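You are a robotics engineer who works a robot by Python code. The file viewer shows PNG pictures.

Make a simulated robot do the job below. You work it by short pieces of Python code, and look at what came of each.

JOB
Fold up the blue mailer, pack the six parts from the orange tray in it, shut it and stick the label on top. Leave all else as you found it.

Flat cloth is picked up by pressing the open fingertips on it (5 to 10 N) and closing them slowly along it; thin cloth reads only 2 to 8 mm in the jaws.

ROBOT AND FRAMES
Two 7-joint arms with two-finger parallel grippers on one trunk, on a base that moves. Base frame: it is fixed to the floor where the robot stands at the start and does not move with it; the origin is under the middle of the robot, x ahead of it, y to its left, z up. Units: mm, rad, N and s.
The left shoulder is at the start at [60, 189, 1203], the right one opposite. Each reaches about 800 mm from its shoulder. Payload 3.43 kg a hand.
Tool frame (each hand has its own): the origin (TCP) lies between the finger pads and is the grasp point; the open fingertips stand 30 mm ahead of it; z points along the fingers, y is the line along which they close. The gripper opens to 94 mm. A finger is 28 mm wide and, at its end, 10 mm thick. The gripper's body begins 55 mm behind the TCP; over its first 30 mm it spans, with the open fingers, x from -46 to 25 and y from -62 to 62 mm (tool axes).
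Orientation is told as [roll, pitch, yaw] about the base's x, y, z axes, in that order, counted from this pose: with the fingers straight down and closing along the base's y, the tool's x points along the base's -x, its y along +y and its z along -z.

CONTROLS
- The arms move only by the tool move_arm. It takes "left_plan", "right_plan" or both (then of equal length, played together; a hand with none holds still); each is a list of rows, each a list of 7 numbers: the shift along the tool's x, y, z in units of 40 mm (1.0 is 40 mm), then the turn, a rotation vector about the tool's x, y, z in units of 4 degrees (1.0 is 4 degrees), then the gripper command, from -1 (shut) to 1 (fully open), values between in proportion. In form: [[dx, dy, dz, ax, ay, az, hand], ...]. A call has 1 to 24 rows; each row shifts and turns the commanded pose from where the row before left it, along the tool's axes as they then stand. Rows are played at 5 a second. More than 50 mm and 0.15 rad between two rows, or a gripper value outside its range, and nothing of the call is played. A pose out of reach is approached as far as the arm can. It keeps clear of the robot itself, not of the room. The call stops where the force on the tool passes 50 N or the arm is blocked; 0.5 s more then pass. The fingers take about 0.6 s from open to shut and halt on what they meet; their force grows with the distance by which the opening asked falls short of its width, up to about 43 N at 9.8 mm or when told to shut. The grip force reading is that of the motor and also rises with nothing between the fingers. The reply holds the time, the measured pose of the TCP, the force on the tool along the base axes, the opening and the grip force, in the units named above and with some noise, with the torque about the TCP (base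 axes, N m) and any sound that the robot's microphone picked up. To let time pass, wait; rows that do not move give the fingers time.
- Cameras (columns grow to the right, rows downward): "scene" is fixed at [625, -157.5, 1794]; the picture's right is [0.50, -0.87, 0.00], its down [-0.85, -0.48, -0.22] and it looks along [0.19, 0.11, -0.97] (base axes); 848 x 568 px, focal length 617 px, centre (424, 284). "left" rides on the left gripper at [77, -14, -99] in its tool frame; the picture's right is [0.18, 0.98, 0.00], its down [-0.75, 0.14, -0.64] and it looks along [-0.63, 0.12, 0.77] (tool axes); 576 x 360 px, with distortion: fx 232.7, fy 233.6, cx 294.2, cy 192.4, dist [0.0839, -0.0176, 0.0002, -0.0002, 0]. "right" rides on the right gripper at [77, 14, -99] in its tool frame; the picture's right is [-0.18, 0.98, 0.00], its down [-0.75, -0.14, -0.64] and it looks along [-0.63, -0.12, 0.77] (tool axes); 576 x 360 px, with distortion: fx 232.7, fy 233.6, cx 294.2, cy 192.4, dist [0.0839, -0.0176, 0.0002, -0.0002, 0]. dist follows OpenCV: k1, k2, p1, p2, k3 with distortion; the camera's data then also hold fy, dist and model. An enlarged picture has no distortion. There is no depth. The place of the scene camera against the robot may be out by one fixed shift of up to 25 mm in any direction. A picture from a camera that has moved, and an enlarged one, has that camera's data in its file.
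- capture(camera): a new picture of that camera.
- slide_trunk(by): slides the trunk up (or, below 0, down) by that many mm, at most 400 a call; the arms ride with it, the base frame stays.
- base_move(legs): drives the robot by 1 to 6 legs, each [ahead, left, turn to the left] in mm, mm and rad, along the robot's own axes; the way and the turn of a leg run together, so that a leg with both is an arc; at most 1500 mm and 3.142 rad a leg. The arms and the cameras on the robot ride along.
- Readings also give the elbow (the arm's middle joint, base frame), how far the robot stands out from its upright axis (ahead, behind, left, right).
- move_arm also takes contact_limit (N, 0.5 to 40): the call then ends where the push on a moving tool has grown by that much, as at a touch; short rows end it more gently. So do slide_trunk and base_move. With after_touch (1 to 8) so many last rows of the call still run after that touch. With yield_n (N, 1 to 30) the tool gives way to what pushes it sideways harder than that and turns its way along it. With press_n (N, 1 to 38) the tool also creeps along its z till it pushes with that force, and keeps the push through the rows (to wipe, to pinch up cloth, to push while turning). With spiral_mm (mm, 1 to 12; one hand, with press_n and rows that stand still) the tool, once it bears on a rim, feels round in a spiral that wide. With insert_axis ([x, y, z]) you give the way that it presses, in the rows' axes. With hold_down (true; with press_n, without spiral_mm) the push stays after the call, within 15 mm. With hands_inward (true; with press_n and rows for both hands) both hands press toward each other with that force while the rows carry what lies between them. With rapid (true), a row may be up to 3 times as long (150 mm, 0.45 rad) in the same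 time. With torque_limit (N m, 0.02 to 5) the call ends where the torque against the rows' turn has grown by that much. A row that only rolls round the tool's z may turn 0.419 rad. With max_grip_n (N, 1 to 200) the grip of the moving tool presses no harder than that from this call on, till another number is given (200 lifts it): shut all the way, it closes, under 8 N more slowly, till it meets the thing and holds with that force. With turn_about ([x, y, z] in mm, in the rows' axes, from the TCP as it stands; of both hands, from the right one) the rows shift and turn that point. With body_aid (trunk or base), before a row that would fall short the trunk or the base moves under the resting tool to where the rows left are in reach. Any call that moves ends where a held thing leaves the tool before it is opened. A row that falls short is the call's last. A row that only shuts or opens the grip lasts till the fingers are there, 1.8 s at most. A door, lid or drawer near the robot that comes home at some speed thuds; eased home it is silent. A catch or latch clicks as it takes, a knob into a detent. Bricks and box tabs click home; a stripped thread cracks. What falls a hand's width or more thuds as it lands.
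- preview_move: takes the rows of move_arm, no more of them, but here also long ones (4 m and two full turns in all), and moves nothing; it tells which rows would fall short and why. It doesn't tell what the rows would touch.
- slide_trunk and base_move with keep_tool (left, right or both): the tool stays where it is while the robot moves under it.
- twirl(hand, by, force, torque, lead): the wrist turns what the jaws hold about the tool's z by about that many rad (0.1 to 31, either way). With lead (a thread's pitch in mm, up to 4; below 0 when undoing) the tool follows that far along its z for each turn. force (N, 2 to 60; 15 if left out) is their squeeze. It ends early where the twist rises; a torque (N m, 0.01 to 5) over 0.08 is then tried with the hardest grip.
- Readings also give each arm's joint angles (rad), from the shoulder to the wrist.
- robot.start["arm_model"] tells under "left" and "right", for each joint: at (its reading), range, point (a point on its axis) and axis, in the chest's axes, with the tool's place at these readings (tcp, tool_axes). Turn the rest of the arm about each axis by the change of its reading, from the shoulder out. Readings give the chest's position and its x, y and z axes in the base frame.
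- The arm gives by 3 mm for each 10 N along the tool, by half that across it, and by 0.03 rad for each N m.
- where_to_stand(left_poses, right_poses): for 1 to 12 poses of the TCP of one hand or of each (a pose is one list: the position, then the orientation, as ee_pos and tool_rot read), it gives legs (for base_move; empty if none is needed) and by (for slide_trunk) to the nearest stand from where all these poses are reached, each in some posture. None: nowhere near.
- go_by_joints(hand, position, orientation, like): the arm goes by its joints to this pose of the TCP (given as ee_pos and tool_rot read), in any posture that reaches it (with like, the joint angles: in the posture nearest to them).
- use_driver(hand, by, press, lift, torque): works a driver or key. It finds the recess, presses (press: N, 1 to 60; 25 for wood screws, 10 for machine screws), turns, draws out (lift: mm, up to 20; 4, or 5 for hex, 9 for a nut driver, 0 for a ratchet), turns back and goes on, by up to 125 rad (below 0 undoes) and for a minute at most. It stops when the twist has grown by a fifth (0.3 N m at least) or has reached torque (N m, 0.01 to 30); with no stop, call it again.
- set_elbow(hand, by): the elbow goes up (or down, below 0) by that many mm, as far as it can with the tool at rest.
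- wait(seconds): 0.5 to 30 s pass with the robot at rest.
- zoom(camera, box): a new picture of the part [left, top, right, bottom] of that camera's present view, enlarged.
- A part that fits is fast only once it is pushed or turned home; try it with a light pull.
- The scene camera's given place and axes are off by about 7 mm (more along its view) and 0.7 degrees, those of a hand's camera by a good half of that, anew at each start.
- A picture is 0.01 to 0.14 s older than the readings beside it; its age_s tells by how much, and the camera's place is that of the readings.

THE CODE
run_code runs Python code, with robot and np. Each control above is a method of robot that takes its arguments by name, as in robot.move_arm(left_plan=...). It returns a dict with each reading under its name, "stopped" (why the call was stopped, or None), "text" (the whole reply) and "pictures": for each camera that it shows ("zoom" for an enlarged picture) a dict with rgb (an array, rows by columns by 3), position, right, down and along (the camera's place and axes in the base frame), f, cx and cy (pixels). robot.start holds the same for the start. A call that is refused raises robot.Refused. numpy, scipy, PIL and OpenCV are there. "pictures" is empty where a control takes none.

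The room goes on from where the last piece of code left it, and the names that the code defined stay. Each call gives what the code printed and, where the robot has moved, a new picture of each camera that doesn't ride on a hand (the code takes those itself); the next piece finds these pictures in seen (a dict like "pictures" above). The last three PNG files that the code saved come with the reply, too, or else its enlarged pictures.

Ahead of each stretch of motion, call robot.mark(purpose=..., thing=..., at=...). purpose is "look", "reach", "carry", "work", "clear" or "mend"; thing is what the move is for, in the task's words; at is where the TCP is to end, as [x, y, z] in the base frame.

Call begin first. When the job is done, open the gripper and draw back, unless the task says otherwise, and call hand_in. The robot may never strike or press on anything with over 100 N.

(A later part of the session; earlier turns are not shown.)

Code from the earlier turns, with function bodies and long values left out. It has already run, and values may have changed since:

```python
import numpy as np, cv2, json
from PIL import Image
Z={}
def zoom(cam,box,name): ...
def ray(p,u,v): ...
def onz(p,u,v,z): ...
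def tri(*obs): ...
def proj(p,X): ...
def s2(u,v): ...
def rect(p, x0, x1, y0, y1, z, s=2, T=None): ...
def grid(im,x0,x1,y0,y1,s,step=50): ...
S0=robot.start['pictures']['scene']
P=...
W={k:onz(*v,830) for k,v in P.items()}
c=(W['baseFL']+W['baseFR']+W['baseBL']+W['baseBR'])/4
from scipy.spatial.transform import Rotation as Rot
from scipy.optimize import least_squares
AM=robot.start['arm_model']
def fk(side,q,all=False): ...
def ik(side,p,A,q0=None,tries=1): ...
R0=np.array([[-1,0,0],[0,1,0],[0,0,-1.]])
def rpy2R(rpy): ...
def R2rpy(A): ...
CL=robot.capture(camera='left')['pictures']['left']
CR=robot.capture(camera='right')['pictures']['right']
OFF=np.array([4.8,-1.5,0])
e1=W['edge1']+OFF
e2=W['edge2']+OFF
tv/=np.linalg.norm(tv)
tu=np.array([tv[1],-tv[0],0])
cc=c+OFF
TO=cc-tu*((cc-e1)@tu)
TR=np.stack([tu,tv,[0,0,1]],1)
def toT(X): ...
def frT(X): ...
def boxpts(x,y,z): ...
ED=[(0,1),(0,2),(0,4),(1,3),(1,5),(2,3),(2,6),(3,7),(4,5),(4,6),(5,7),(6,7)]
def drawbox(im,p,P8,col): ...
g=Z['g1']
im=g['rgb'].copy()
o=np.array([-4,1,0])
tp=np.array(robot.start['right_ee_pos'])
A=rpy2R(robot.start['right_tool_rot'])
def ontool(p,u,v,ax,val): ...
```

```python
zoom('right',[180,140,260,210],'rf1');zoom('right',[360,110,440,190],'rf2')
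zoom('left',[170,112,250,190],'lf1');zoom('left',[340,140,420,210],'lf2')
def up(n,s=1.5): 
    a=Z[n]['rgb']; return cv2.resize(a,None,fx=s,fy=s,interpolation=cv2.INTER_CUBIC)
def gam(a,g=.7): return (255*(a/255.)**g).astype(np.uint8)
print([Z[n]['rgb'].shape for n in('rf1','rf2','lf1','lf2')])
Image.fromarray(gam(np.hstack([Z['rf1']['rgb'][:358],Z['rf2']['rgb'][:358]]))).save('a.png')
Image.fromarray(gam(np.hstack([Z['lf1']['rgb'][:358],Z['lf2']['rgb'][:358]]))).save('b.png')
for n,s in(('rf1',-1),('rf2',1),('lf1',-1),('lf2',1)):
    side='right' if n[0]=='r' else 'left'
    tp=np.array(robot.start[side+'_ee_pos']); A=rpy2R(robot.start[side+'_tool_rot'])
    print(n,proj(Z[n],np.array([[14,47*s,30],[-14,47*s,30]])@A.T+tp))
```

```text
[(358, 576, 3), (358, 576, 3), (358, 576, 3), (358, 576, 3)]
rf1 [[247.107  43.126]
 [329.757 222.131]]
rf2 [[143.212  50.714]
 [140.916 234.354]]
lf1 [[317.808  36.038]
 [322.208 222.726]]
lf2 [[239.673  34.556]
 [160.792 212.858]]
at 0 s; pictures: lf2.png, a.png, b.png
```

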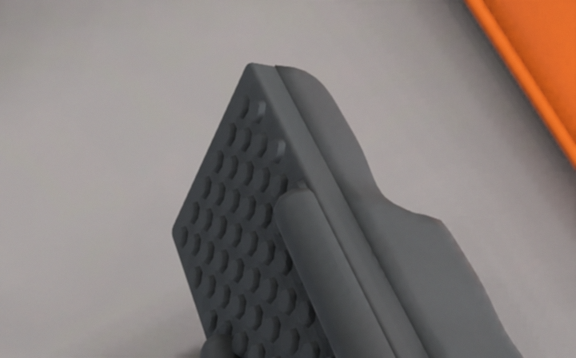

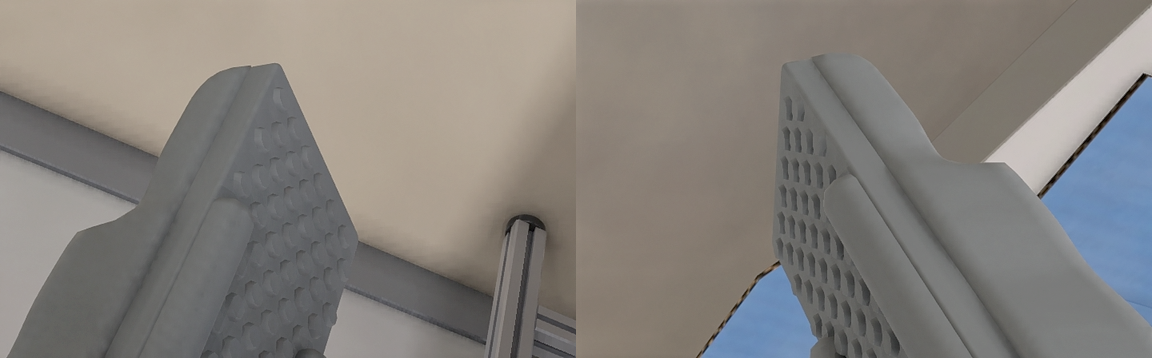

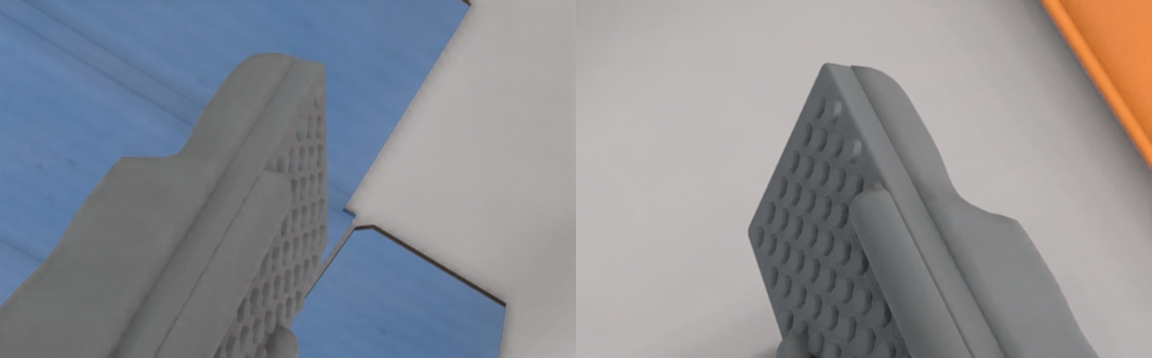

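```python
CAL={'left':np.zeros(6),'right':np.zeros(6),'scene':np.zeros(6)}
def fix(p,cam,A=None,cal=None):
    cal=CAL[cam] if cal is None else cal
    q=dict(p); A=np.eye(3) if A is None else A
    Rr=cv2.Rodrigues(A@cal[3:])[0]
    q['position']=np.array(p['position'])+A@cal[:3]
    for k in('right','down','along'): q[k]=Rr@np.array(p[k])
    return q
st=robot.start
TP={s:(np.array(st[s+'_ee_pos']),rpy2R(st[s+'_tool_rot'])) for s in('left','right')}
fo={'rf1':(-1,(279,62),(358,241)),'rf2':(1,(207,62),(197,248)),'lf1':(-1,(325,62),(327,245)),'lf2':(1,(250,62),(172,233))}
obs=[[('b1',198,513),('lz',*s2(440,41)),('rz',*s2(557,119))],[('b1',66,262),('lz',*s2(1033,465)),('rz',*s2(936,250))],[('b1',189,173),('lz',*s2(917,662)),('rz',*s2(751,424))],
[('b1',386,535),('lz',*s2(74,160))],[('b1',463,364),('lz',*s2(286,537))],[('b3',54,403),('rz',*s2(1083,571))],[('b3',132,303),('rz',*s2(984,670))],[('b1',141,90),('rz',*s2(864,458))],[('b2',497,512),('rz',*s2(80,428))]]
def camof(n): return 'left' if n[0]=='l' else 'right' if n[0]=='r' else 'scene'
def res(x):
    cal={'left':x[:6],'right':x[6:12],'scene':x[12:18]}; zt=x[18]; r=[]
    def F(n):
        cm=camof(n); return fix(Z[n],cm,TP[cm][1] if cm!='scene' else None,cal[cm])
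    for n,(s,a,b) in fo.items():
        tp,A=TP[camof(n)]
        r+=list((proj(F(n),np.array([[x[19],47*s,x[20]],[-x[19],47*s,x[20]]])@A.T+tp)-np.array([a,b])).ravel()/4)
    for i,o in enumerate(obs):
        X=np.r_[x[21+2*i:23+2*i],zt]
        for n,u,v in o: r+=list((proj(F(n),X)[0]-[u,v])/1.5)
    r+=list(x[:3]/3)+list(x[3:6]/.005)+list(x[6:9]/3)+list(x[9:12]/.005)+list(x[12:15]/10)+list(x[15:18]/.008)+[(x[19]-14)/.5,(x[20]-30)/.7]
    return np.array(r)
x0=np.r_[np.zeros(18),830,14,30,np.concatenate([onz(Z[o[0][0]],*o[0][1:],830)[:2] for o in obs])]
s=least_squares(res,x0,x_scale='jac'); print(s.x[:21].round(4),s.cost); print(s.fun.round(1))
print(np.sqrt(np.diag(np.linalg.inv(s.jac.T@s.jac)))[:21])
```

```text
[  -3.345  -13.453   11.533   -0.08    -0.003   -0.026   14.271    7.071    3.347    0.106   -0.072   -0.024  -49.944  -34.963 -180.183    0.083   -0.052
   -0.03   795.706   13.89    28.305] 4286.186975119688
[  7.6  -7.3   5.6 -11.3  -5.9   9.   -7.    4.4  -4.7  -0.7  -5.1   3.5   7.3  -1.4   3.9   1.2   8.4  10.9  -1.3   8.8  14.8  -1.5  -2.5  -3.5 -10.2  -1.
   6.1   1.5   2.6  -8.3  -6.9  -6.    5.5  -8.2   6.9   7.4   8.4  -0.6   4.4  -3.4   3.6  -8.6  -1.5  -2.6  -3.5  -7.2  -1.   -3.6  -3.8 -11.6   2.4  -3.2
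   0.3  -9.5 -22.9   6.2 -33.4  56.6  -1.1  -4.5   3.8 -16.   -0.5  -5.3   4.8   2.4   1.1  21.1 -14.5  -4.8  -5.   -3.5 -18.   10.4  -6.5  -3.8  -0.2  -2.4]
[0.663 0.698 0.943 0.004 0.004 0.003 0.638 0.572 0.972 0.003 0.003 0.003 5.639 4.797 4.397 0.006 0.006 0.004 1.994 0.201 0.666]
at 0 s; pictures: none, as the robot has not moved
```

```python
obs[-1]=[('b1',532,483),('rz',*s2(80,428))]
x0=np.r_[np.zeros(18),830,14,30,np.concatenate([onz(Z[o[0][0]],*o[0][1:],830)[:2] for o in obs])]
sol=least_squares(res,x0,x_scale='jac'); print(sol.x[:21].round(4),sol.cost); print(sol.fun.round(1))
print(np.sqrt(np.diag(np.linalg.inv(sol.jac.T@sol.jac)))[:21])
print(sol.x[21:].reshape(-1,2)-x0[21:].reshape(-1,2))
```

```text
[  1.802  -1.303   2.05    0.      0.      0.001  -0.412  -5.68    6.288   0.002  -0.002   0.      9.738  -8.569  -4.268  -0.004  -0.004   0.004 819.245
  13.725  29.525] 11.401767264980393
[-0.1 -0.3  0.4  0.1 -0.3  0.1 -0.3  0.2 -0.   0.1  0.4 -0.4 -0.1 -0.3 -0.2  0.2  0.1 -0.5 -0.3 -0.1  0.1 -0.4 -0.7 -0.6 -0.5  0.  -0.5 -0.5 -0.1  1.   0.8
  1.  -0.5  0.1  0.2 -0.2  0.1 -0.3  0.1 -0.2 -0.  -0.2 -0.   0.   0.   0.1  0.1  0.4  0.5  1.2 -0.1 -0.3 -0.4 -0.6  0.6  0.4  1.   0.1  0.6 -0.4  0.7  0.1
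  0.   0.3 -0.1 -1.9  2.1  0.3 -0.3  0.1  1.  -0.9 -0.4 -0.6 -0.5  0.5 -0.6 -0.7]
[0.714 0.735 0.981 0.004 0.004 0.003 0.582 0.538 0.931 0.003 0.003 0.003 6.183 5.795 4.493 0.006 0.006 0.003 1.713 0.198 0.666]
[[ 11.793 -12.4  ]
 [ 11.431 -11.033]
 [ 11.061 -11.925]
 [ 12.056 -12.864]
 [ 12.421 -12.328]
 [ 11.623 -10.476]
 [ 11.783 -10.35 ]
 [ 11.871 -11.064]
 [ 12.299 -13.361]]
at 0 s; pictures: none, as the robot has not moved
```

```python
CAL['left']=sol.x[:6];CAL['right']=sol.x[6:12];CAL['scene']=sol.x[12:18]
ZT=817.5
def sc(p): return fix(p,'scene')
W={k:onz(sc(v[0]),v[1],v[2],819.3 if not k.startswith('edge') else ZT) for k,v in P.items()}
c=(W['baseFL']+W['baseFR']+W['baseBL']+W['baseBR'])/4
e=(W['baseFL']-W['baseFR']+W['baseBL']-W['baseBR']);e/=np.linalg.norm(e); f=np.array([e[1],-e[0],0])
print(c,np.degrees(np.arctan2(f[1],f[0])))
print({k:(round((w-c)@f,1),round((w-c)@e,1)) for k,w in W.items()})
tv=(W['edge1']-W['edge2']);tv/=np.linalg.norm(tv); tu=np.array([tv[1],-tv[0],0])
TO=c-tu*((c-W['edge1'])@tu); TO[2]=ZT; TR=np.stack([tu,tv,[0,0,1]],1)
TH=np.arctan2(tu[1],tu[0]); print(TO,np.degrees(TH),toT(c),toT([2,2,0]))
d2r=np.radians
def Rx(d): return Rot.from_euler('x',d,degrees=True).as_matrix()
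def Ry(d): return Rot.from_euler('y',d,degrees=True).as_matrix()
def Rz(d): return Rot.from_euler('z',d,degrees=True).as_matrix()
def H(R=np.eye(3),p=(0,0,0)):
    M=np.eye(4);M[:3,:3]=R;M[:3,3]=p;return M
def Tr(*p): return H(p=p)
TT=H(TR,TO)
def boxpose(u,v,yaw): return TT@H(Rz(yaw),(u,v,0))
BOX0=H(np.stack([f,e,[0,0,1]],1),[c[0],c[1],ZT])
def about(R,p): return Tr(*p)@H(R)@Tr(*(-np.array(p,float)))
def tool(z,x,tip):
    z=np.array(z,float);z/=np.linalg.norm(z);x=np.array(x,float);x-=z*(x@z);x/=np.linalg.norm(x)
    return H(np.stack([x,np.cross(z,x),z],1),np.array(tip,float)-30*z)
def Lfront(th,b=97,r=38):
    t=d2r(th); d=np.array([-np.cos(t),0,np.sin(t)])
    return tool(-d,(0,1,0),np.array([-82.5,b,1])+r*d)
def Rlid(ph,bend=20,skew=10):
    t=d2r(bend); d=np.array([0,-np.cos(t),np.sin(t)]); s=d2r(skew)
    z=-d*np.cos(s)+np.array([1,0,0])*np.sin(s)
    return about(Ry(-ph),(82.5,0,1))@tool(z,(-1,0,0),np.array([245,-115,1])+32*d)
B1_=boxpose(100,40,0); roll=about(Rx(-10),(0,123,0))
zin=np.array([0,1,-1.])
keys=[('left',BOX0@Tr(-25,0,18)@Lfront(35)),('left',BOX0@Lfront(35)),('left',BOX0@Lfront(90)),('left',BOX0@Lfront(115)),('right',BOX0@tool((0,0,-1),(-1,0,0),(10,-50,2))),
('left',B1_@roll@Lfront(90)),('right',B1_@roll@Rlid(0)),('right',B1_@Rlid(45)),('right',B1_@Rlid(90,0)),('right',B1_@Rlid(110,0)),
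('right',B1_@tool(zin,(-1,0,0),(110,-175,35))),('right',B1_@tool(zin,(-1,0,0),(-105,-175,35))),('right',B1_@tool(zin,(-1,0,0),(0,-290,2))),('right',B1_@tool((0,0,-1),(-1,0,0),(0,-118,20))),('left',B1_@tool((0,-1,-1),(-1,0,0),(110,175,35))),('left',B1_@tool((0,-1,-1),(-1,0,0),(0,290,2)))]
def test(keys,u0,v0,zc,yaw=0,verbose=False):
    C=TT@H(Rz(yaw),(u0,v0,zc-ZT)); out=[]; q={'left':None,'right':None}
    for s,M in keys:
        N=np.linalg.inv(C)@M; qq,er=ik(s,N[:3,3],N[:3,:3],q[s],tries=3); out.append(int(round(er)))
        if er<2:q[s]=qq
        if verbose: print(s,qq.round(2),round(er,1))
    return out
for u0 in(-340,-290):
    for zc in(1080,1200,1300):
        print(u0,zc,test(keys,u0,40,zc))
```

```text
[699.303  -1.433 819.3  ] 61.90364767388535
{'baseFL': (np.float64(-82.7), np.float64(123.8)), 'baseBL': (np.float64(82.7), np.float64(123.7)), 'baseFR': (np.float64(-82.1), np.float64(-123.3)), 'baseBR': (np.float64(82.1), np.float64(-124.1)), 'wallL_F': (np.float64(-83.1), np.float64(199.6)), 'wallL_B': (np.float64(81.8), np.float64(198.9)), 'innL_F': (np.float64(-75.7), np.float64(276.1)), 'innL_B': (np.float64(74.4), np.float64(276.0)), 'frontL': (np.float64(-153.7), np.float64(123.2)), 'frontR': (np.float64(-153.7), np.float64(-122.2)), 'earFL_a': (np.float64(-136.3), np.float64(199.5)), 'earFL_b': (np.float64(-88.7), np.float64(199.1)), 'earFL_c': (np.float64(-148.7), np.float64(174.1)), 'backL': (np.float64(153.9), np.float64(122.3)), 'backR': (np.float64(153.1), np.float64(-121.6)), 'lidL': (np.float64(312.3), np.float64(114.4)), 'lidR': (np.float64(312.0), np.float64(-113.5)), 'lidL0': (np.float64(156.0), np.float64(116.2)), 'lidR0': (np.float64(156.5), np.float64(-113.8)), 'wingL_a': (np.float64(282.8), np.float64(178.3)), 'wingL_b': (np.float64(222.7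), np.float64(178.5)), 'wingL_c': (np.float64(305.1), np.float64(116.3)), 'tuck1': (np.float64(379.0), np.float64(85.3)), 'tuck2': (np.float64(379.1), np.float64(-88.5)), 'tuck3': (np.float64(361.5), np.float64(110.2)), 'slotL1a': (np.float64(60.2), np.float64(119.4)), 'slotL1b': (np.float64(26.2), np.float64(119.7)), 'slotL2a': (np.float64(-26.4), np.float64(119.2)), 'slotL2b': (np.float64(-60.0), np.float64(119.4)), 'sp1': (np.float64(-78.5), np.float64(201.2)), 'sp2': (np.float64(-78.1), np.float64(207.5)), 'tab': (np.float64(56.4), np.float64(278.6)), 'tab2': (np.float64(29.2), np.float64(278.9)), 'notch': (np.float64(-144.9), np.float64(-4.0)), 'notch1': (np.float64(-153.3), np.float64(11.6)), 'notch2': (np.float64(-154.0), np.float64(-10.8)), 'innR_F': (np.float64(-75.2), np.float64(-275.0)), 'innR_B': (np.float64(75.5), np.float64(-275.0)), 'edge1': (np.float64(-84.1), np.float64(312.8)), 'edge2': (np.float64(-232.9), np.float64(-326.2)), 'edge3': (np.float64(-181.2), np.float64(-104.6)), 'earBL_a': (np.float64(135.4), np.float64(200.0)), 'earBL_b': (np.float64(148.1), np.float64(175.8)), 'earBL_c': (np.float64(88.6), np.float64(199.6))}
[ 598.62  -116.426  817.5  ] 48.795735337427146 [152.841  -0.      1.8  ] [-303.921  526.889 -817.5  ]
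-340 1080 [0, 0, 0, 16, 0, 0, 63, 92, 0, 0, 0, 0, 0, 0, 34, 30]
-340 1200 [0, 0, 0, 0, 0, 0, 60, 92, 0, 0, 0, 0, 0, 0, 23, 18]
-340 1300 [0, 0, 0, 0, 0, 0, 68, 92, 17, 1, 0, 0, 0, 0, 24, 19]
-290 1080 [4, 3, 0, 0, 0, 0, 54, 95, 0, 0, 0, 0, 0, 0, 22, 19]
-290 1200 [4, 4, 0, 0, 0, 0, 49, 95, 0, 0, 0, 0, 0, 0, 9, 5]
-290 1300 [0, 0, 0, 0, 0, 0, 52, 96, 0, 0, 0, 0, 0, 0, 8, 6]
at 0 s; pictures: none, as the robot has not moved
```

```python
LO,HI=np.array(AM['left']['range']).T
def aik(side,p,A):
    sg=1 if side=='left' else -1
    w=p-205*A[:,2]-np.array([58.3,188.8*sg,0.4]); y=np.arctan2(w[1],w[0]); r=np.hypot(w[0],w[1])
    phi=np.linspace(0.6,4.4,153)
    ex=r-270.6*np.sin(phi)+34.7*np.cos(phi); ez=w[2]-270.6*np.cos(phi)-34.7*np.sin(phi)
    D=np.hypot(ex,ez); cs=(D**2-158.85**2-162.45**2)/(2*158.85*162.45); ok=np.abs(cs)<=1
    B=cv2.Rodrigues(np.array([0,0,-y]))[0]@A
    out=[]
    for i in np.nonzero(ok)[0]:
        ph=phi[i]; F=np.array([[np.cos(ph),0,np.sin(ph)],[0,1,0],[-np.sin(ph),0,np.cos(ph)]]); M=F.T@B
        for se in(1,-1):
            e_=se*np.arccos(cs[i]); q3=e_-0.2138; q2=np.arctan2(ex[i],ez[i])-np.arctan2(162.45*np.sin(e_),158.85+162.45*np.cos(e_)); q4=ph-q2-q3
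            if not(LO[1]<q2<HI[1] and LO[2]<q3<HI[2] and LO[3]<q4<HI[3]): continue
            for s6 in(1,-1):
                q6=s6*np.arccos(np.clip(M[2,2],-1,1)); a5=np.arctan2(s6*M[1,2],s6*M[0,2]); a7=np.arctan2(s6*M[2,1],-s6*M[2,0])
                out.append([sg*y,q2,q3,q4,-sg*a5,q6,-sg*a7])
    out=np.array(out).reshape(-1,7)
    mg=np.minimum(out-LO,HI-out).min(1) if len(out) else np.zeros(0)
    return out[mg>0],mg[mg>0]
for s in('left','right'):
    q=np.array([.3,.5,.5,1.5,.8,-.9,1.1]); t,A=fk(s,q); Q,mg=aik(s,t,A); print(Q[np.argmin(np.abs(Q-q).sum(1))])
def test(keys,u0,v0,zc,yaw=0,verbose=False):
    C=TT@H(Rz(yaw),(u0,v0,zc-ZT)); out=[]
    for s,M in keys:
        N=np.linalg.inv(C)@M; Q,mg=aik(s,N[:3,3],N[:3,:3]); out.append(round(float(mg.max()),2) if len(mg) else -1)
        if verbose: print(s,Q[np.argmax(mg)].round(2) if len(mg) else None)
    return out
for u0 in(-340,-290,-250):
    for zc in(1000,1100,1200,1300):
        print(u0,zc,test(keys,u0,40,zc))
test(keys,-290,40,1200,verbose=True)
```

```text
[ 0.299  0.501  0.495  1.504  0.8   -0.901  1.101]
[ 0.301  0.503  0.493  1.504  0.798 -0.9    1.102]
-340 1000 [0.36, 0.41, 0.24, -1, 0.12, 0.35, -1, 0.53, 0.05, 0.04, 0.49, 0.52, 0.37, 0.27, 0.49, 0.37]
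-340 1100 [0.62, 0.68, 0.54, -1, 0.32, 0.56, -1, 0.54, 0.07, 0.08, 0.53, 0.66, 0.41, 0.52, 0.53, 0.41]
-340 1200 [0.79, 0.84, 0.74, 0.06, 0.47, 0.8, -1, 0.54, 0.07, 0.09, 0.56, 0.8, 0.43, 0.69, 0.56, 0.43]
-340 1300 [0.94, 0.93, 0.84, 0.14, 0.49, 0.94, -1, -1, -1, 0.01, 0.44, 0.87, 0.41, 0.77, 0.44, 0.41]
-290 1000 [0.32, 0.36, 0.32, -1, 0.24, 0.28, 0.44, 0.52, 0.06, 0.07, 0.52, 0.42, 0.35, 0.37, 0.52, 0.35]
-290 1100 [0.59, 0.63, 0.59, 0.07, 0.47, 0.43, 0.53, 0.53, 0.1, 0.13, 0.57, 0.63, 0.4, 0.62, 0.57, 0.4]
-290 1200 [0.76, 0.79, 0.79, 0.23, 0.62, 0.68, -1, 0.54, 0.11, 0.15, 0.61, 0.8, 0.44, 0.82, 0.61, 0.44]
-290 1300 [0.87, 0.97, 0.96, 0.31, 0.68, 0.84, -1, 0.53, 0.06, 0.11, 0.61, 0.93, 0.43, 0.92, 0.61, 0.43]
-250 1000 [0.3, 0.34, 0.34, -1, 0.34, 0.17, 0.61, 0.51, 0.08, 0.11, 0.53, 0.34, 0.33, 0.39, 0.53, 0.33]
-250 1100 [0.58, 0.61, 0.51, 0.17, 0.57, 0.33, 0.72, 0.53, 0.14, 0.18, 0.6, 0.58, 0.39, 0.58, 0.6, 0.39]
-250 1200 [0.68, 0.78, 0.74, 0.35, 0.74, 0.6, 0.66, 0.53, 0.16, 0.21, 0.67, 0.76, 0.43, 0.82, 0.67, 0.43]
-250 1300 [0.68, 0.8, 0.9, 0.44, 0.82, 0.77, -1, 0.53, 0.12, 0.17, 0.67, 0.92, 0.43, 0.97, 0.67, 0.43]
left [-1.38  0.81  0.87  1.8   1.38 -0.99 -1.17]
left [-1.26  0.9   0.82  1.78  1.26 -1.03 -1.15]
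left [-0.5   0.53  0.74  1.71 -0.    0.17 -0.85]
left [-0.31  1.06  0.09  1.68  0.33  0.73 -1.33]
right [-0.25  0.99  0.3   1.51  0.    0.34  0.02]
left [-0.17  0.38  0.89  1.88 -1.35 -0.18 -0.05]
right None
right [ 0.38  1.43  0.11  1.14 -1.63 -1.47  1.2 ]
right [ 0.43  1.6  -0.13  1.28 -1.91 -1.89  0.37]
right [ 0.47  1.52 -0.03  1.41 -2.05 -1.85 -0.14]
right [ 0.33  1.19  0.28  1.18 -2.25 -1.03  2.12]
right [ 0.59  0.74  0.77  1.73 -2.06 -0.73  1.44]
right [ 0.68  1.29  0.12  1.44 -2.42 -0.99  1.84]
right [-0.21  0.72  0.54  1.74  0.    0.14  0.21]
left [ 0.33  1.19  0.28  1.18 -2.25 -1.03  2.12]
left [ 0.68  1.29  0.12  1.44 -2.42 -0.99  1.84]
at 0 s; pictures: none, as the robot has not moved
```

```python
ST=dict(robot.start)
GR={'left':1.0,'right':1.0}
def upd(r):
    for k,v in r.items():
        if k not in('pictures',): ST[k]=v
    return r
def cur(s): return H(rpy2R(ST[s+'_tool_rot']),ST[s+'_ee_pos'])
def g_(w): return float(np.clip(w/47.-1,-1,1))
def torow(M0,M1,g):
    D=np.linalg.inv(M0)@M1
    return list(map(float,np.r_[D[:3,3]/40,np.degrees(Rot.from_matrix(D[:3,:3]).as_rotvec())/4,g]))
def torows(M0,seq):
    out=[]
    for M,g in seq: out.append(torow(M0,M,g)); M0=M
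    return out
def lerp(M0,M1,t):
    rv=Rot.from_matrix(M0[:3,:3].T@M1[:3,:3]).as_rotvec()
    return H(M0[:3,:3]@Rot.from_rotvec(rv*t).as_matrix(),M0[:3,3]*(1-t)+M1[:3,3]*t)
def dist(M0,M1,mm=35,rad=.13):
    return max(np.linalg.norm(M0[:3,3]-M1[:3,3])/mm,Rot.from_matrix(M0[:3,:3].T@M1[:3,:3]).magnitude()/rad)
def dense(way,smooth=0,k=24):
    # way: list of (pose, opening mm)
    D=[way[0]]
    for (A0,w0),(A1,w1) in zip(way[:-1],way[1:]):
        n=max(1,int(np.ceil(max(dist(A0,A1),abs(w1-w0)/40)*k/3)))
        D+=[(lerp(A0,A1,t),w0+(w1-w0)*t) for t in np.linspace(0,1,n+1)[1:]]
    for _ in range(smooth):
        D=[D[0]]+[(lerp(D[i][0],lerp(D[i-1][0],D[i+1][0],.5),.5),D[i][1]) for i in range(1,len(D)-1)]+[D[-1]]
    return D
def resample(D,n=None,mm=35,rad=.13):
    s=np.r_[0,np.cumsum([max(dist(a[0],b[0],mm,rad),abs(a[1]-b[1])/40,1e-6) for a,b in zip(D[:-1],D[1:])])]
    if n is None: n=max(1,int(np.ceil(s[-1])))
    out=[]
    for t in np.linspace(0,s[-1],n+1)[1:]:
        i=min(np.searchsorted(s,t,side='right')-1,len(D)-2); u=(t-s[i])/(s[i+1]-s[i])
        out.append((lerp(D[i][0],D[i+1][0],u),g_(D[i][1]+(D[i+1][1]-D[i][1])*u)))
    return out
def path(way,n=None,smooth=0,mm=35,rad=.13): return resample(dense(way,smooth),n,mm,rad)
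def pv(s,poses,M0=None):
    r=robot.preview_move(**{s+'_plan':torows(cur(s) if M0 is None else M0,[(M,1) for M in poses])}); return r['text']
def Lhook(th,out,up,w,b=97):
    # lower fingertip's inner edge at (out,up) from the front crease
    t=d2r(th); d=np.array([-np.cos(t),0,np.sin(t)]); n=np.array([np.sin(t),0,np.cos(t)])
    return tool(-d,(0,1,0),np.array([-82.5-out,b,1+up])+n*w/2)
for u0,v0 in((-280,30),(-280,-30)):
    Mv=np.linalg.inv(H(Rz(0),(0,0,0))@H(TR,np.r_[frT([u0,v0,0])[:2],0]))
    print(u0,v0,(Mv@BOX0@Lhook(50,82,-8,70))[:3,3])
    print(pv('left',[Mv@BOX0@M for M in[Lhook(50,82,-8,70),Lhook(50,60,-8,70),Lfront(50),Lfront(70),Lfront(90),Lfront(115)]]))
    print(pv('left',[Mv@BOX0@M for M in[Tr(-25,0,18)@Lfront(35),Lfront(35),Lfront(70),Lfront(90),Lfront(115)]]))
```

```text
-280 30 [257.961  28.874 855.979]
left hand would fall short: row 1, 2, 3, 4, 6 (row 1: the arm would meet the robot's body; short by 70.0 mm and 0.314 rad; another posture of the arm reaches the last pose; with body_aid the robot looks for a place from which the rows are in reach)
left hand would fall short: row 1, 2, 3, 5 (row 1: the arm would meet the robot's body; short by 100.0 mm and 0.506 rad; another posture of the arm reaches the last pose; with body_aid the robot looks for a place from which the rows are in reach)
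-280 -30 [257.961  88.874 855.979]
left hand would fall short: row 1, 2, 3, 4, 6 (row 1: the arm would meet the robot's body; short by 61.0 mm and 0.314 rad; another posture of the arm reaches the last pose; with body_aid the robot looks for a place from which the rows are in reach)
left hand would fall short: row 1, 2, 3, 5 (row 1: the arm would meet the robot's body; short by 88.0 mm and 0.489 rad; another posture of the arm reaches the last pose; with body_aid the robot looks for a place from which the rows are in reach)
at 0 s; pictures: scene
```

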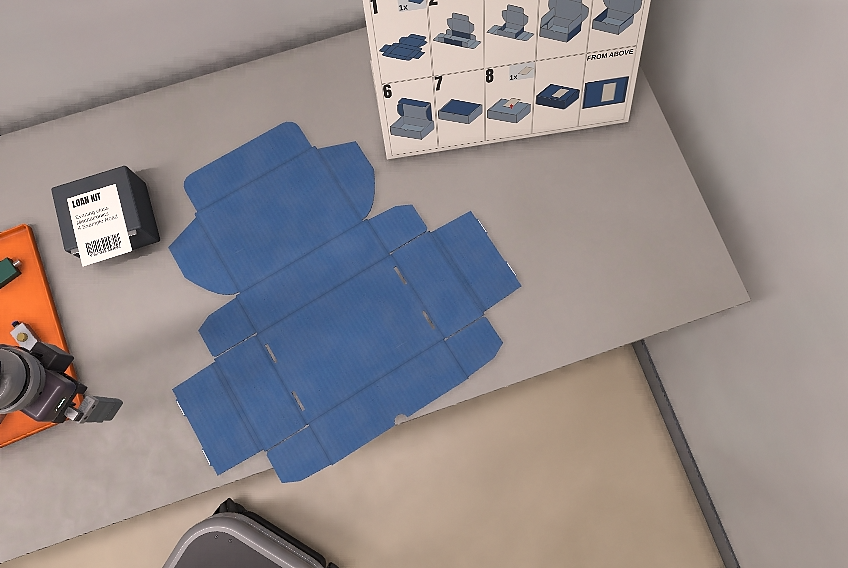

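```python
def MvFor(u0,v0,yaw=0,dz=0):
    x,y,h=ST['robot x, y, heading']
    return H(Rz(np.degrees(h)),(x,y,0))@np.linalg.inv(H(TR@Rz(yaw),np.r_[frT([u0,v0,0])[:2],dz]))
for u0 in(-320,-360,-400):
  for v0 in(30,-50,-120):
    Mv=MvFor(u0,v0)
    print(u0,v0,pv('left',[Mv@BOX0@M for M in[Lhook(55,82,-8,60),Lhook(55,60,-8,60),Lfront(50),Lfront(70),Lfront(90),Lfront(105),Lfront(115)]])[:170])
```

```text
-320 30 left hand would fall short: row 1, 5 (row 1: the arm would meet the robot's body; short by 16.0 mm and 0.087 rad; another posture of the arm reaches the last pose; with b
-320 -50 left hand would fall short: row 1 (row 1: the arm would meet the robot's body; short by 11.0 mm and 0.07 rad; another posture of the arm reaches the last pose; with body_
-320 -120 left hand would fall short: row 1 (row 1: the arm would meet the robot's body; short by 10.0 mm and 0.07 rad; another posture of the arm reaches the last pose; with body_
-360 30 left hand would fall short: row 5 (row 5: the arm can't take that pose from this posture; short by 7.0 mm and 0.105 rad; another posture of the arm reaches the last pose;
-360 -50 left hand would fall short: row 5 (row 5: the arm can't take that pose from this posture; short by 7.0 mm and 0.087 rad; another posture of the arm reaches the last pose;
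-360 -120 left hand would fall short: row 5 (row 5: the arm can't take that pose from this posture; short by 7.0 mm and 0.087 rad; another posture of the arm reaches the last pose;
-400 30 left hand would fall short: row 7 (row 7: joint 6 at its end (1 is at the shoulder); short by 5.0 mm and 0.07 rad; no clear posture reaches the last pose from here; it do
-400 -50 left hand would fall short: row 7 (row 7: joint 6 at its end (1 is at the shoulder); short by 4.0 mm and 0.052 rad; no clear posture reaches the last pose from here; it d
-400 -120 left hand would fall short: row 7 (row 7: joint 6 at its end (1 is at the shoulder); short by 4.0 mm and 0.052 rad; no clear posture reaches the last pose from here; it d
at 0 s; pictures: scene
```

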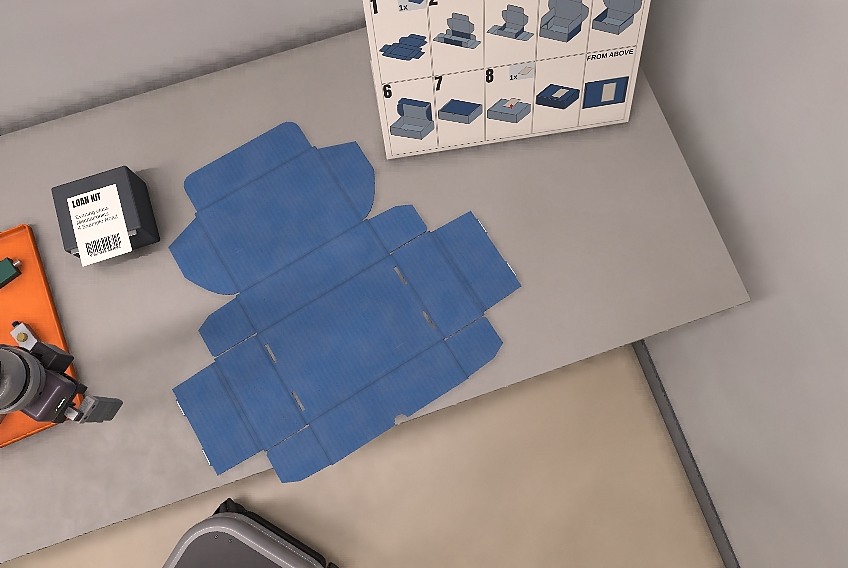

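```python
def short(t): return t.split('; another')[0].split('; no clear')[0][:150]
B1_=boxpose(65,20,0)
for u0,v0 in((-345,-100),(-345,-140),(-345,-180),(-360,-160)):
    Mv=MvFor(u0,v0)
    print(u0,v0,short(pv('left',[Mv@BOX0@M for M in[Lhook(55,82,-8,60),Lhook(55,60,-8,60)]+[Lfront(t) for t in range(55,120,6)]+[Lfront(90)]]+[Mv@B1_@roll@Lfront(90)])))
    k2=[('right',BOX0@tool((0,0,-1),(-1,0,0),(-10,-70,2))),('right',B1_@roll@Rlid(0)),('right',B1_@Rlid(45)),('right',B1_@Rlid(90,0)),('right',B1_@Rlid(110,0)),('right',B1_@tool(zin,(-1,0,0),(110,-175,35))),('right',B1_@tool(zin,(-1,0,0),(-105,-175,35))),('right',B1_@tool(zin,(-1,0,0),(0,-290,2))),('right',B1_@tool((0,0,-1),(-1,0,0),(0,-118,20)))]
    for zc in(1130,1200): print('  ',zc,test(k2,u0,v0,zc))
test(k2,-345,-140,1130,verbose=True)
```

```text
-345 -100 left hand would fall short: row 9 (row 9: the arm can't take that pose from this posture; short by 6.0 mm and 0.087 rad
   1130 [0.27, 0.48, 0.68, 0.22, 0.23, 0.75, 0.67, 0.72, 0.54]
   1200 [0.34, -1, 0.67, 0.22, 0.24, 0.8, 0.78, 0.76, 0.67]
-345 -140 left hand would fall short: row 9 (row 9: the arm can't take that pose from this posture; short by 6.0 mm and 0.087 rad
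   1130 [0.19, 0.46, 0.73, 0.26, 0.25, 0.72, 0.67, 0.83, 0.49]
   1200 [0.27, 0.3, 0.7, 0.25, 0.25, 0.78, 0.79, 0.87, 0.59]
-345 -180 left hand would fall short: row 1, 2, 3, 4, 5, 9 (row 1: joint 3, 5 at its end (1 is at the shoulder); short by 30.0 mm and 0.209 rad
   1130 [0.12, 0.44, 0.77, 0.31, 0.28, 0.7, 0.68, 0.93, 0.42]
   1200 [0.17, -1, 0.75, 0.3, 0.28, 0.76, 0.79, 0.99, 0.52]
-360 -160 left hand would fall short: row 1, 2, 3, 9, 10, 11, 12, 13, 14 (row 1: joint 3, 5 at its end (1 is at the shoulder); short by 13.0 mm and 0.105 rad
   1130 [0.09, 0.31, 0.75, 0.29, 0.26, 0.65, 0.71, 0.86, 0.42]
   1200 [0.14, -1, 0.73, 0.28, 0.26, 0.71, 0.82, 0.91, 0.52]
right [-0.53  1.1   0.11  1.16  0.    0.77  0.3 ]
right [-0.02  1.43  0.12  0.65 -1.9  -1.11  2.55]
right [ 0.03  0.88  0.88  0.77 -1.36 -1.28  1.34]
right [ 0.07  0.83  1.28  0.34 -1.51 -1.75  0.7 ]
right [ 0.08  1.32 -0.12  1.77 -1.68 -1.75 -0.19]
right [-0.02  0.96  0.32  1.32 -2.04 -0.91  2.28]
right [-0.03  0.38  0.9   1.89 -1.51 -0.79  1.52]
right [ 0.3   0.86  0.44  1.66 -2.03 -0.86  1.81]
right [-0.58  0.83  0.14  1.7   0.    0.47  0.58]
at 0 s; pictures: scene
```

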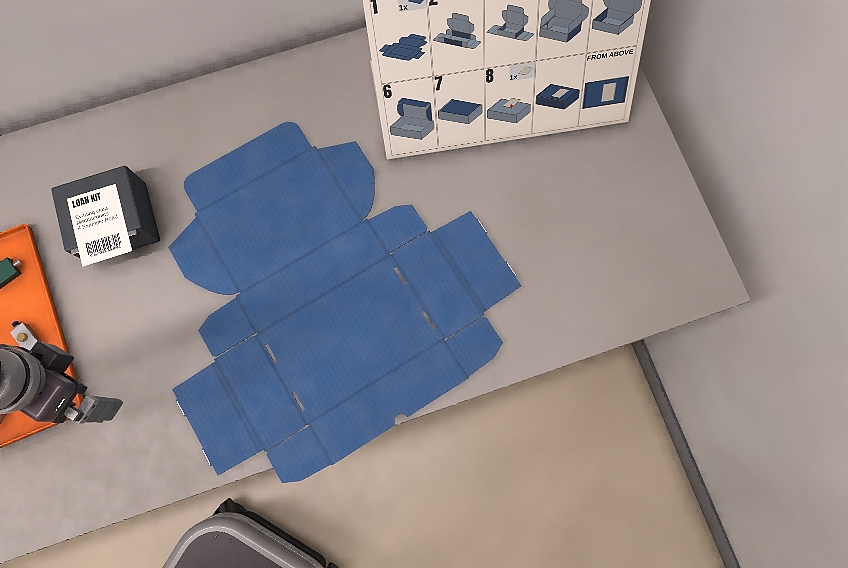

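```python
for u0,v0 in((-345,-160),(-345,-180),(-345,-195),(-345,-210),(-335,-195)):
    Mv=MvFor(u0,v0)
    V=Mv@BOX0@Tr(-60,0,60)@Lfront(90)
    ps=[lerp(cur('left'),V,t) for t in(.33,.66,1)]+[lerp(V,Mv@BOX0@Lhook(55,82,-8,60),t) for t in(.25,.5,.75,1)]
    print(u0,v0,short(pv('left',ps+[Mv@BOX0@M for M in[Lhook(55,60,-8,60)]+[Lfront(t) for t in range(55,120,6)]+[Lfront(90)]]+[Mv@B1_@roll@Lfront(90)])))
k3=[('left',BOX0@M) for M in[Lhook(55,82,-8,60),Lfront(55),Lfront(70),Lfront(90),Lfront(105),Lfront(115)]]
for zc in(1050,1120,1200):
  C=TT@H(Rz(0),(-345,-190,zc-ZT))
  for s,M in k3:
    N=np.linalg.inv(C)@M; Q,mg=aik(s,N[:3,3],N[:3,:3]); Q=Q[np.abs(Q[:,4])<1.57]
    print(zc,(Q[:,5].min().round(2),Q[:,5].max().round(2)) if len(Q) else None,end=' | ')
  print()
```

```text
-345 -160 every row is in reach
-345 -180 every row is in reach
-345 -195 every row is in reach
-345 -210 every row is in reach
-335 -195 every row is in reach
1050 (np.float64(-0.82), np.float64(-0.52)) | 1050 (np.float64(-0.62), np.float64(-0.34)) | 1050 (np.float64(-0.11), np.float64(0.17)) | 1050 (np.float64(0.52), np.float64(0.89)) | 1050 (np.float64(0.93), np.float64(0.95)) | 1050 None | 
1120 (np.float64(-1.17), np.float64(-0.59)) | 1120 (np.float64(-0.94), np.float64(-0.47)) | 1120 (np.float64(-0.38), np.float64(0.07)) | 1120 (np.float64(0.32), np.float64(0.77)) | 1120 (np.float64(0.75), np.float64(0.95)) | 1120 None | 
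1200 (np.float64(-1.37), np.float64(-0.79)) | 1200 (np.float64(-1.17), np.float64(-0.62)) | 1200 (np.float64(-0.58), np.float64(-0.08)) | 1200 (np.float64(0.12), np.float64(0.59)) | 1200 (np.float64(0.6), np.float64(0.95)) | 1200 (np.float64(0.93), np.float64(0.95)) |
at 0 s; pictures: scene
```

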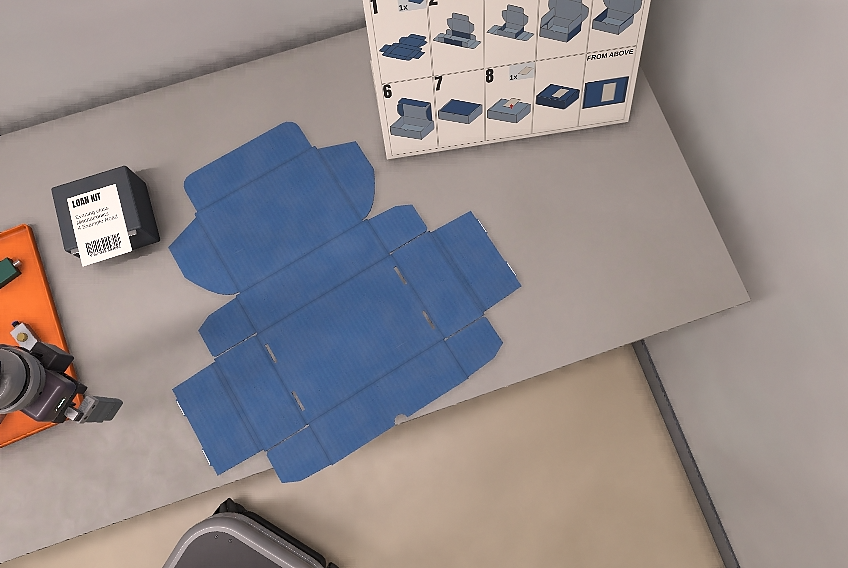

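```python
def leg_to(u0,v0,yaw=0):
    x,y,h=ST['robot x, y, heading']; g=frT([u0,v0,0])[:2]; th=TH+d2r(yaw)-h
    d=Rz(-np.degrees(h))[:2,:2]@(g-[x,y])
    if abs(th)>1e-4:
        V=np.array([[np.sin(th),-(1-np.cos(th))],[1-np.cos(th),np.sin(th)]])/th; d=np.linalg.solve(V,d)
    return [float(d[0]),float(d[1]),float(th)]
def mark(purpose,thing,at): 
    at=at[:3,3] if np.ndim(at)==2 else at
    robot.mark(purpose=purpose,thing=thing,at=[float(v) for v in at])
lg=leg_to(-335,-175); print(lg)
mark('reach','blue mailer',frT([118,68,181]))
r=upd(robot.base_move(legs=[lg])); print(r['text']); print(toT(ST['robot x, y, heading'][:2]+[0]),np.degrees(ST['robot x, y, heading'][2]-TH))
def cap(cam,name=None,box=None):
    p=robot.capture(camera=cam)['pictures'][cam] if box is None else robot.zoom(camera=cam,box=list(box))['pictures']['zoom']
    p=fix(p,cam,None if cam=='scene' else cur(cam)[:3,:3])
    if name: Z[name]=p; Image.fromarray(p['rgb']).save(name+'.png')
    return p
cap('left','L1');cap('right','R1')
```

```text
[270.35362863742984, -671.6372171790663, 0.8536462425698499]
time_s: 4.1
left_ee_pos: [622.0, 21.2, 999.2]
left_tool_rot: [-0.002, 0.001, 0.856]
left_force: [-0.2, -0.4, 0.6]
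left_ft_torque: [-0.02, -0.03, 0.01]
left_gripper_width: 93.9
left_grasp_force: 0.1
left_joint angles: [0.138, 0.504, 0.384, 1.688, 0.0, 0.567, -0.138]
left_elbow: [526.3, -126.9, 1415.3]
right_ee_pos: [826.4, -334.5, 1028.5]
right_tool_rot: [-0.002, 0.002, 0.856]
right_force: [-0.1, -0.6, 0.0]
right_ft_torque: [0.0, 0.03, 0.03]
right_gripper_width: 94.0
right_grasp_force: 0.0
right_joint angles: [-0.166, -0.021, 0.66, 2.086, 0.0, 0.419, 0.166]
right_elbow: [754.6, -457.5, 1471.9]
trunk travel left (down, up): [-775.0, 215.0]
robot x, y, heading: [508.5, -482.4, 0.852]
stands out: [501.0, 260.0, 306.0, 263.0]
chest position: [509.1, -478.5, 1202.3]
chest axes: [[0.6553, 0.7554, -0.0012], [-0.7554, 0.6553, -0.0011], [0.0, 0.0016, 1.0]]
cut short: leg 1
[-334.713 -173.281 -817.5  ] 0.02026880771899431
at 4 s; pictures: scene, L1.png, R1.png
```

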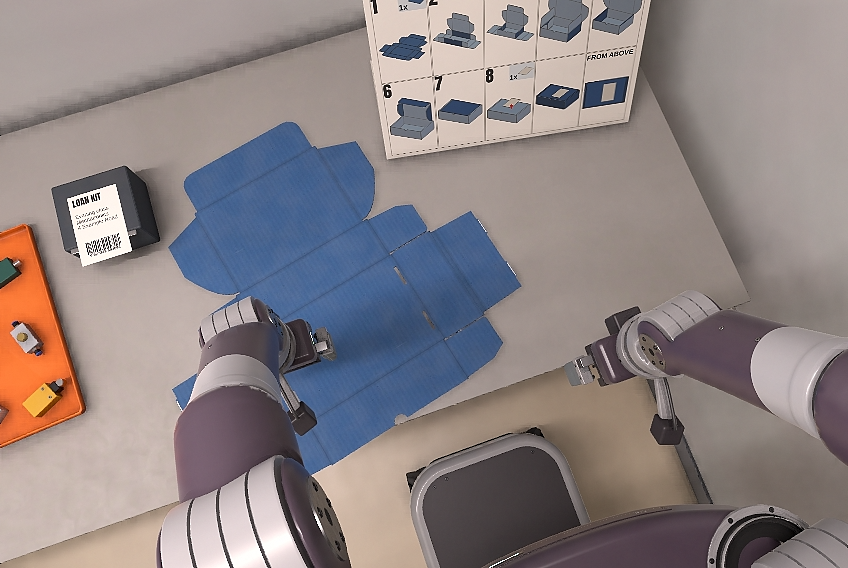

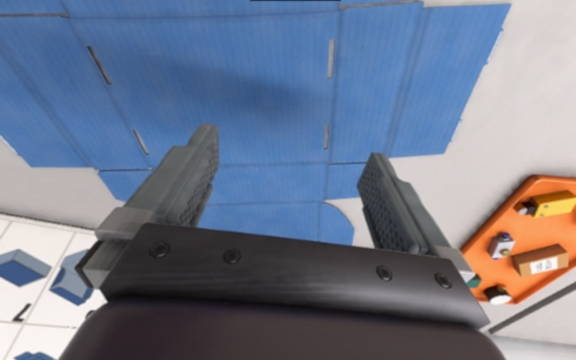

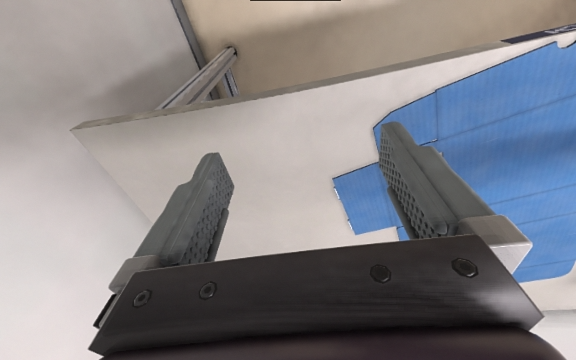

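```python
HB=1.0
def hinge(axis,ang,p): return about({'x':Rx,'y':Ry}[axis](ang),(p[0],p[1],HB))
def model(B,**k):
    g=lambda n:k.get(n,0.); out={}
    def add(n,M,pts): out[n]=(np.c_[np.array(pts,float),np.full(len(pts),HB+.9),np.ones(len(pts))]@(B@M).T)[:,:3]
    add('base',np.eye(4),[(-82.5,-123.8),(82.5,-123.8),(82.5,123.8),(-82.5,123.8)])
    F=hinge('y',g('front'),(-82.5,0)); K=hinge('y',-g('back'),(82.5,0)); Ld=K@hinge('y',-g('lid'),(153.5,0)); Tk=Ld@hinge('y',-g('tuck'),(312.2,0))
    add('front',F,[(-82.5,-122.7),(-153.7,-122.7),(-153.7,122.7),(-82.5,122.7)])
    add('back',K,[(82.5,-122.2),(153.5,-122.2),(153.5,122.2),(82.5,122.2)])
    add('lid',Ld,[(153.5,-114.5),(312.2,-114.5),(312.2,114.5),(153.5,114.5)])
    add('tuck',Tk,[(312.2,-110),(361,-110),(374,-102),(379,-87),(379,87),(374,102),(361,110),(312.2,110)])
    for s,n in((1,'L'),(-1,'R')):
        S=lambda pts:[(a,s*b) for a,b in pts]
        ear=[(86,122.5),(86,195),(88.7,199.3),(136,199.5),(148.5,175),(151,122.5)]
        add('earF'+n,F@hinge('x',s*g('earF'+n),(0,s*122.5)),S([(-a,b) for a,b in ear]))
        add('earB'+n,K@hinge('x',s*g('earB'+n),(0,s*122.3)),S(ear))
        add('wing'+n,Ld@hinge('x',s*g('wing'+n),(0,s*114.5)),S([(156,114.5),(160,132),(172,150),(195,168),(222.7,178.4),(282.8,178.3),(305,114.5)]))
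        O=hinge('x',s*g('out'+n),(0,s*123.8)); Sp=O@hinge('x',s*g('sp'+n),(0,s*200.8)); I=Sp@hinge('x',s*g('in'+n),(0,s*207.5))
        add('out'+n,O,S([(-82.5,123.8),(-82.5,200.8),(82.5,200.8),(82.5,123.8)]))
        add('sp'+n,Sp,S([(-78,200.8),(-78,207.5),(78,207.5),(78,200.8)]))
        add('in'+n,I,S([(-78,207.5),(-75,275.7),(-57,275.7),(-56,278.7),(-30,278.7),(-29,275.7),(29,275.7),(30,278.7),(56,278.7),(57,275.7),(75,275.7),(78,207.5)]))
        for t in(1,-1): add('slot'+n+str(t),np.eye(4),S([(t*26.3,117),(t*60,117),(t*60,121.7),(t*26.3,121.7)]))
    return out
def overlay(p,mod,name,s=2,col=(255,255,0),only=None,extra=None):
    im=cv2.resize(p['rgb'],None,fx=s,fy=s,interpolation=cv2.INTER_CUBIC)
    for n,Pn in mod.items():
        if only and not any(n.startswith(o) for o in only): continue
        for A_,B_ in zip(Pn,np.roll(Pn,-1,0)):
            X=np.linspace(A_,B_,12); d=X-p['position']; cz=d@p['along']
            ok=cz>0.45*np.linalg.norm(d,axis=1)
            if ok.sum()<2: continue
            uv=(proj(p,X[ok])+.5)*s-.5
            cv2.polylines(im,[np.round(uv*8).astype(np.int32)],False,col,1,cv2.LINE_AA,3)
    Image.fromarray(im).save(name+'.png')
m=model(BOX0); m['table']=np.array([frT([0,-616,0]),frT([0,600,0])])
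overlay(Z['L1'],m,'o1');overlay(Z['R1'],m,'o2')
cap('left','L1z',(0,220,120,360))
```

```text
at 4 s; pictures: o1.png, o2.png, L1z.png
```

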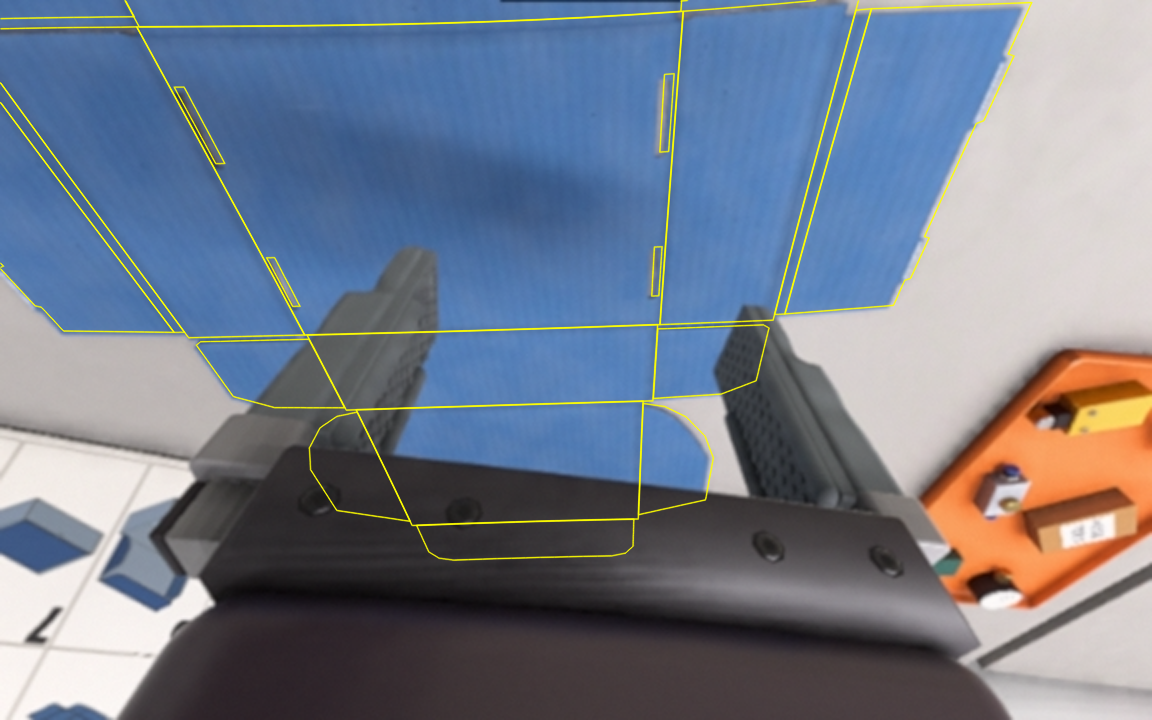

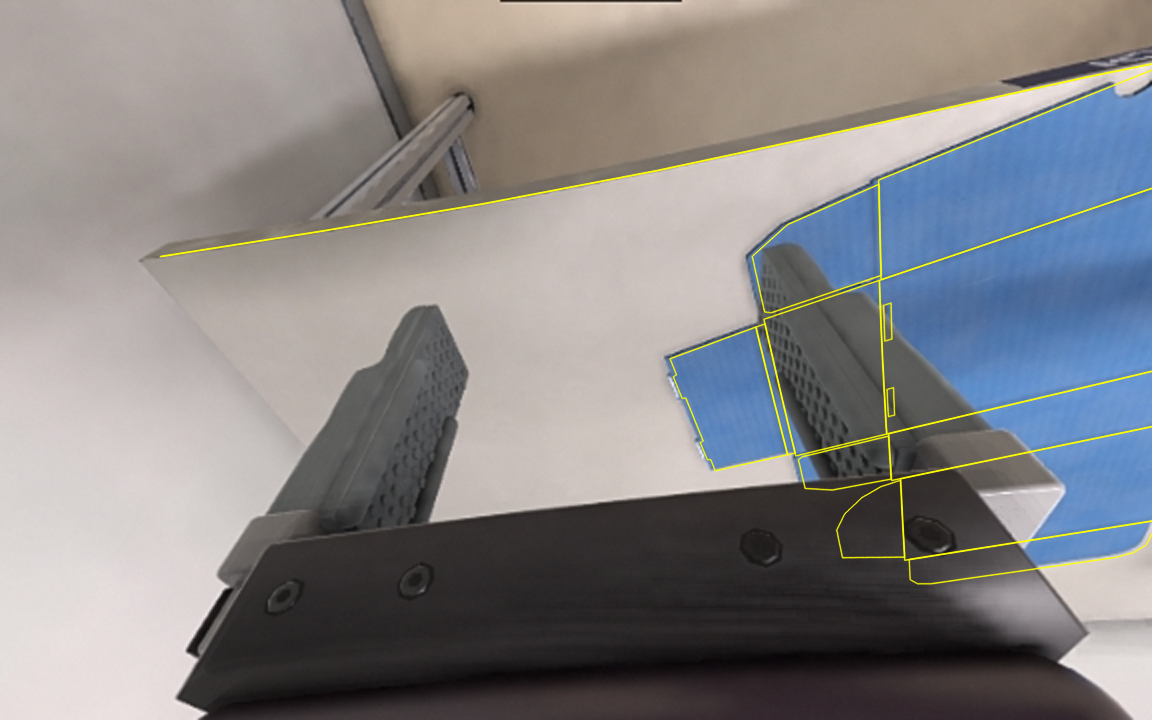

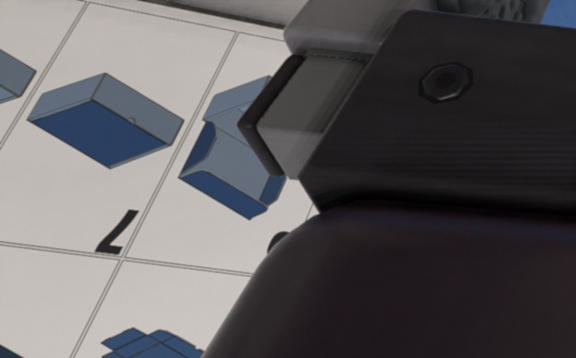

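```python
LAST={}
def show(r,sides=('left','right')):
    print('t',r['time_s'],'stopped',r['stopped'],[l for l in r['text'].split('\n') if not any(l.startswith(k) for k in('time_s','left_','right_','trunk','robot x','stands','chest'))])
    for s in sides:
        e=''
        if s in LAST:
            D=LAST[s]; M=cur(s); e='err %s %.1fdeg'%(((M[:3,3]-D[:3,3])@TR).round(1),np.degrees(Rot.from_matrix(D[:3,:3].T@M[:3,:3]).magnitude()))
        print(s,'T',toT(ST[s+'_ee_pos']).round(1),e,'F',(np.array(ST[s+'_force'])@TR).round(1),'M',(np.array(ST[s+'_ft_torque'])@TR).round(2),'w',ST[s+'_gripper_width'],ST[s+'_grasp_force'],'q',np.round(ST[s+'_joint angles'],2))
def wcur(s): return (GR[s]+1)*47
def run(L=None,R=None,check=True,**kw):
    seqs={s:q for s,q in(('left',L),('right',R)) if q}
    n=max(len(q) for q in seqs.values())
    for s in seqs: seqs[s]=list(seqs[s])+[seqs[s][-1]]*(n-len(seqs[s]))
    nc=int(np.ceil(n/24)); cuts=np.linspace(0,n,nc+1).round().astype(int)
    for i,j in zip(cuts[:-1],cuts[1:]):
        plans={s+'_plan':torows(cur(s),q[i:j]) for s,q in seqs.items()}
        if check:
            t=robot.preview_move(**plans)['text']
            if 'fall short' in t: print('PREVIEW',i,j,t); return None
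        r=upd(robot.move_arm(**plans,**kw))
        for s,q in seqs.items(): LAST[s]=q[j-1][0]; GR[s]=q[j-1][1]
        if r['stopped']: break
    show(r,seqs.keys()); return r
def both(wl,wr,sl=0,sr=0,**k):
    n=max(len(path(wl,smooth=sl,**k)),len(path(wr,smooth=sr,**k)))
    return path(wl,n,sl),path(wr,n,sr)
BOX0=BOX0@Tr(.7,-1,0)
pre=BOX0@Lhook(55,86,4,64)
V=BOX0@Tr(-55,0,75)@Lfront(85)
Rp=lambda h:BOX0@tool((0,0,-1),(-1,0,0),(-10,-70,h))
wl=[(cur('left'),94),(V,80),(pre,64)]
wr=[(cur('right'),94),(Rp(90)@Tr(10,-20,0),10),(Rp(14),0)]
pl,pr=both(wl,wr,25,25); print(len(pl))
mark('reach','blue mailer',pre)
r=run(pl,pr)
if r: cap('left','L2');cap('right','R2'); overlay(Z['L2'],model(BOX0),'o1');overlay(Z['R2'],model(BOX0),'o2')
```

```text
15
PREVIEW 0 15 left hand would fall short: row 13, 14, 15 (row 13: joint 2 at its end (1 is at the shoulder); short by 23.0 mm and 0.122 rad; the last pose is in reach with the trunk moved by 50.0 mm; with body_aid the robot looks for a place from which the rows are in reach)
at 4 s; pictures: scene
```

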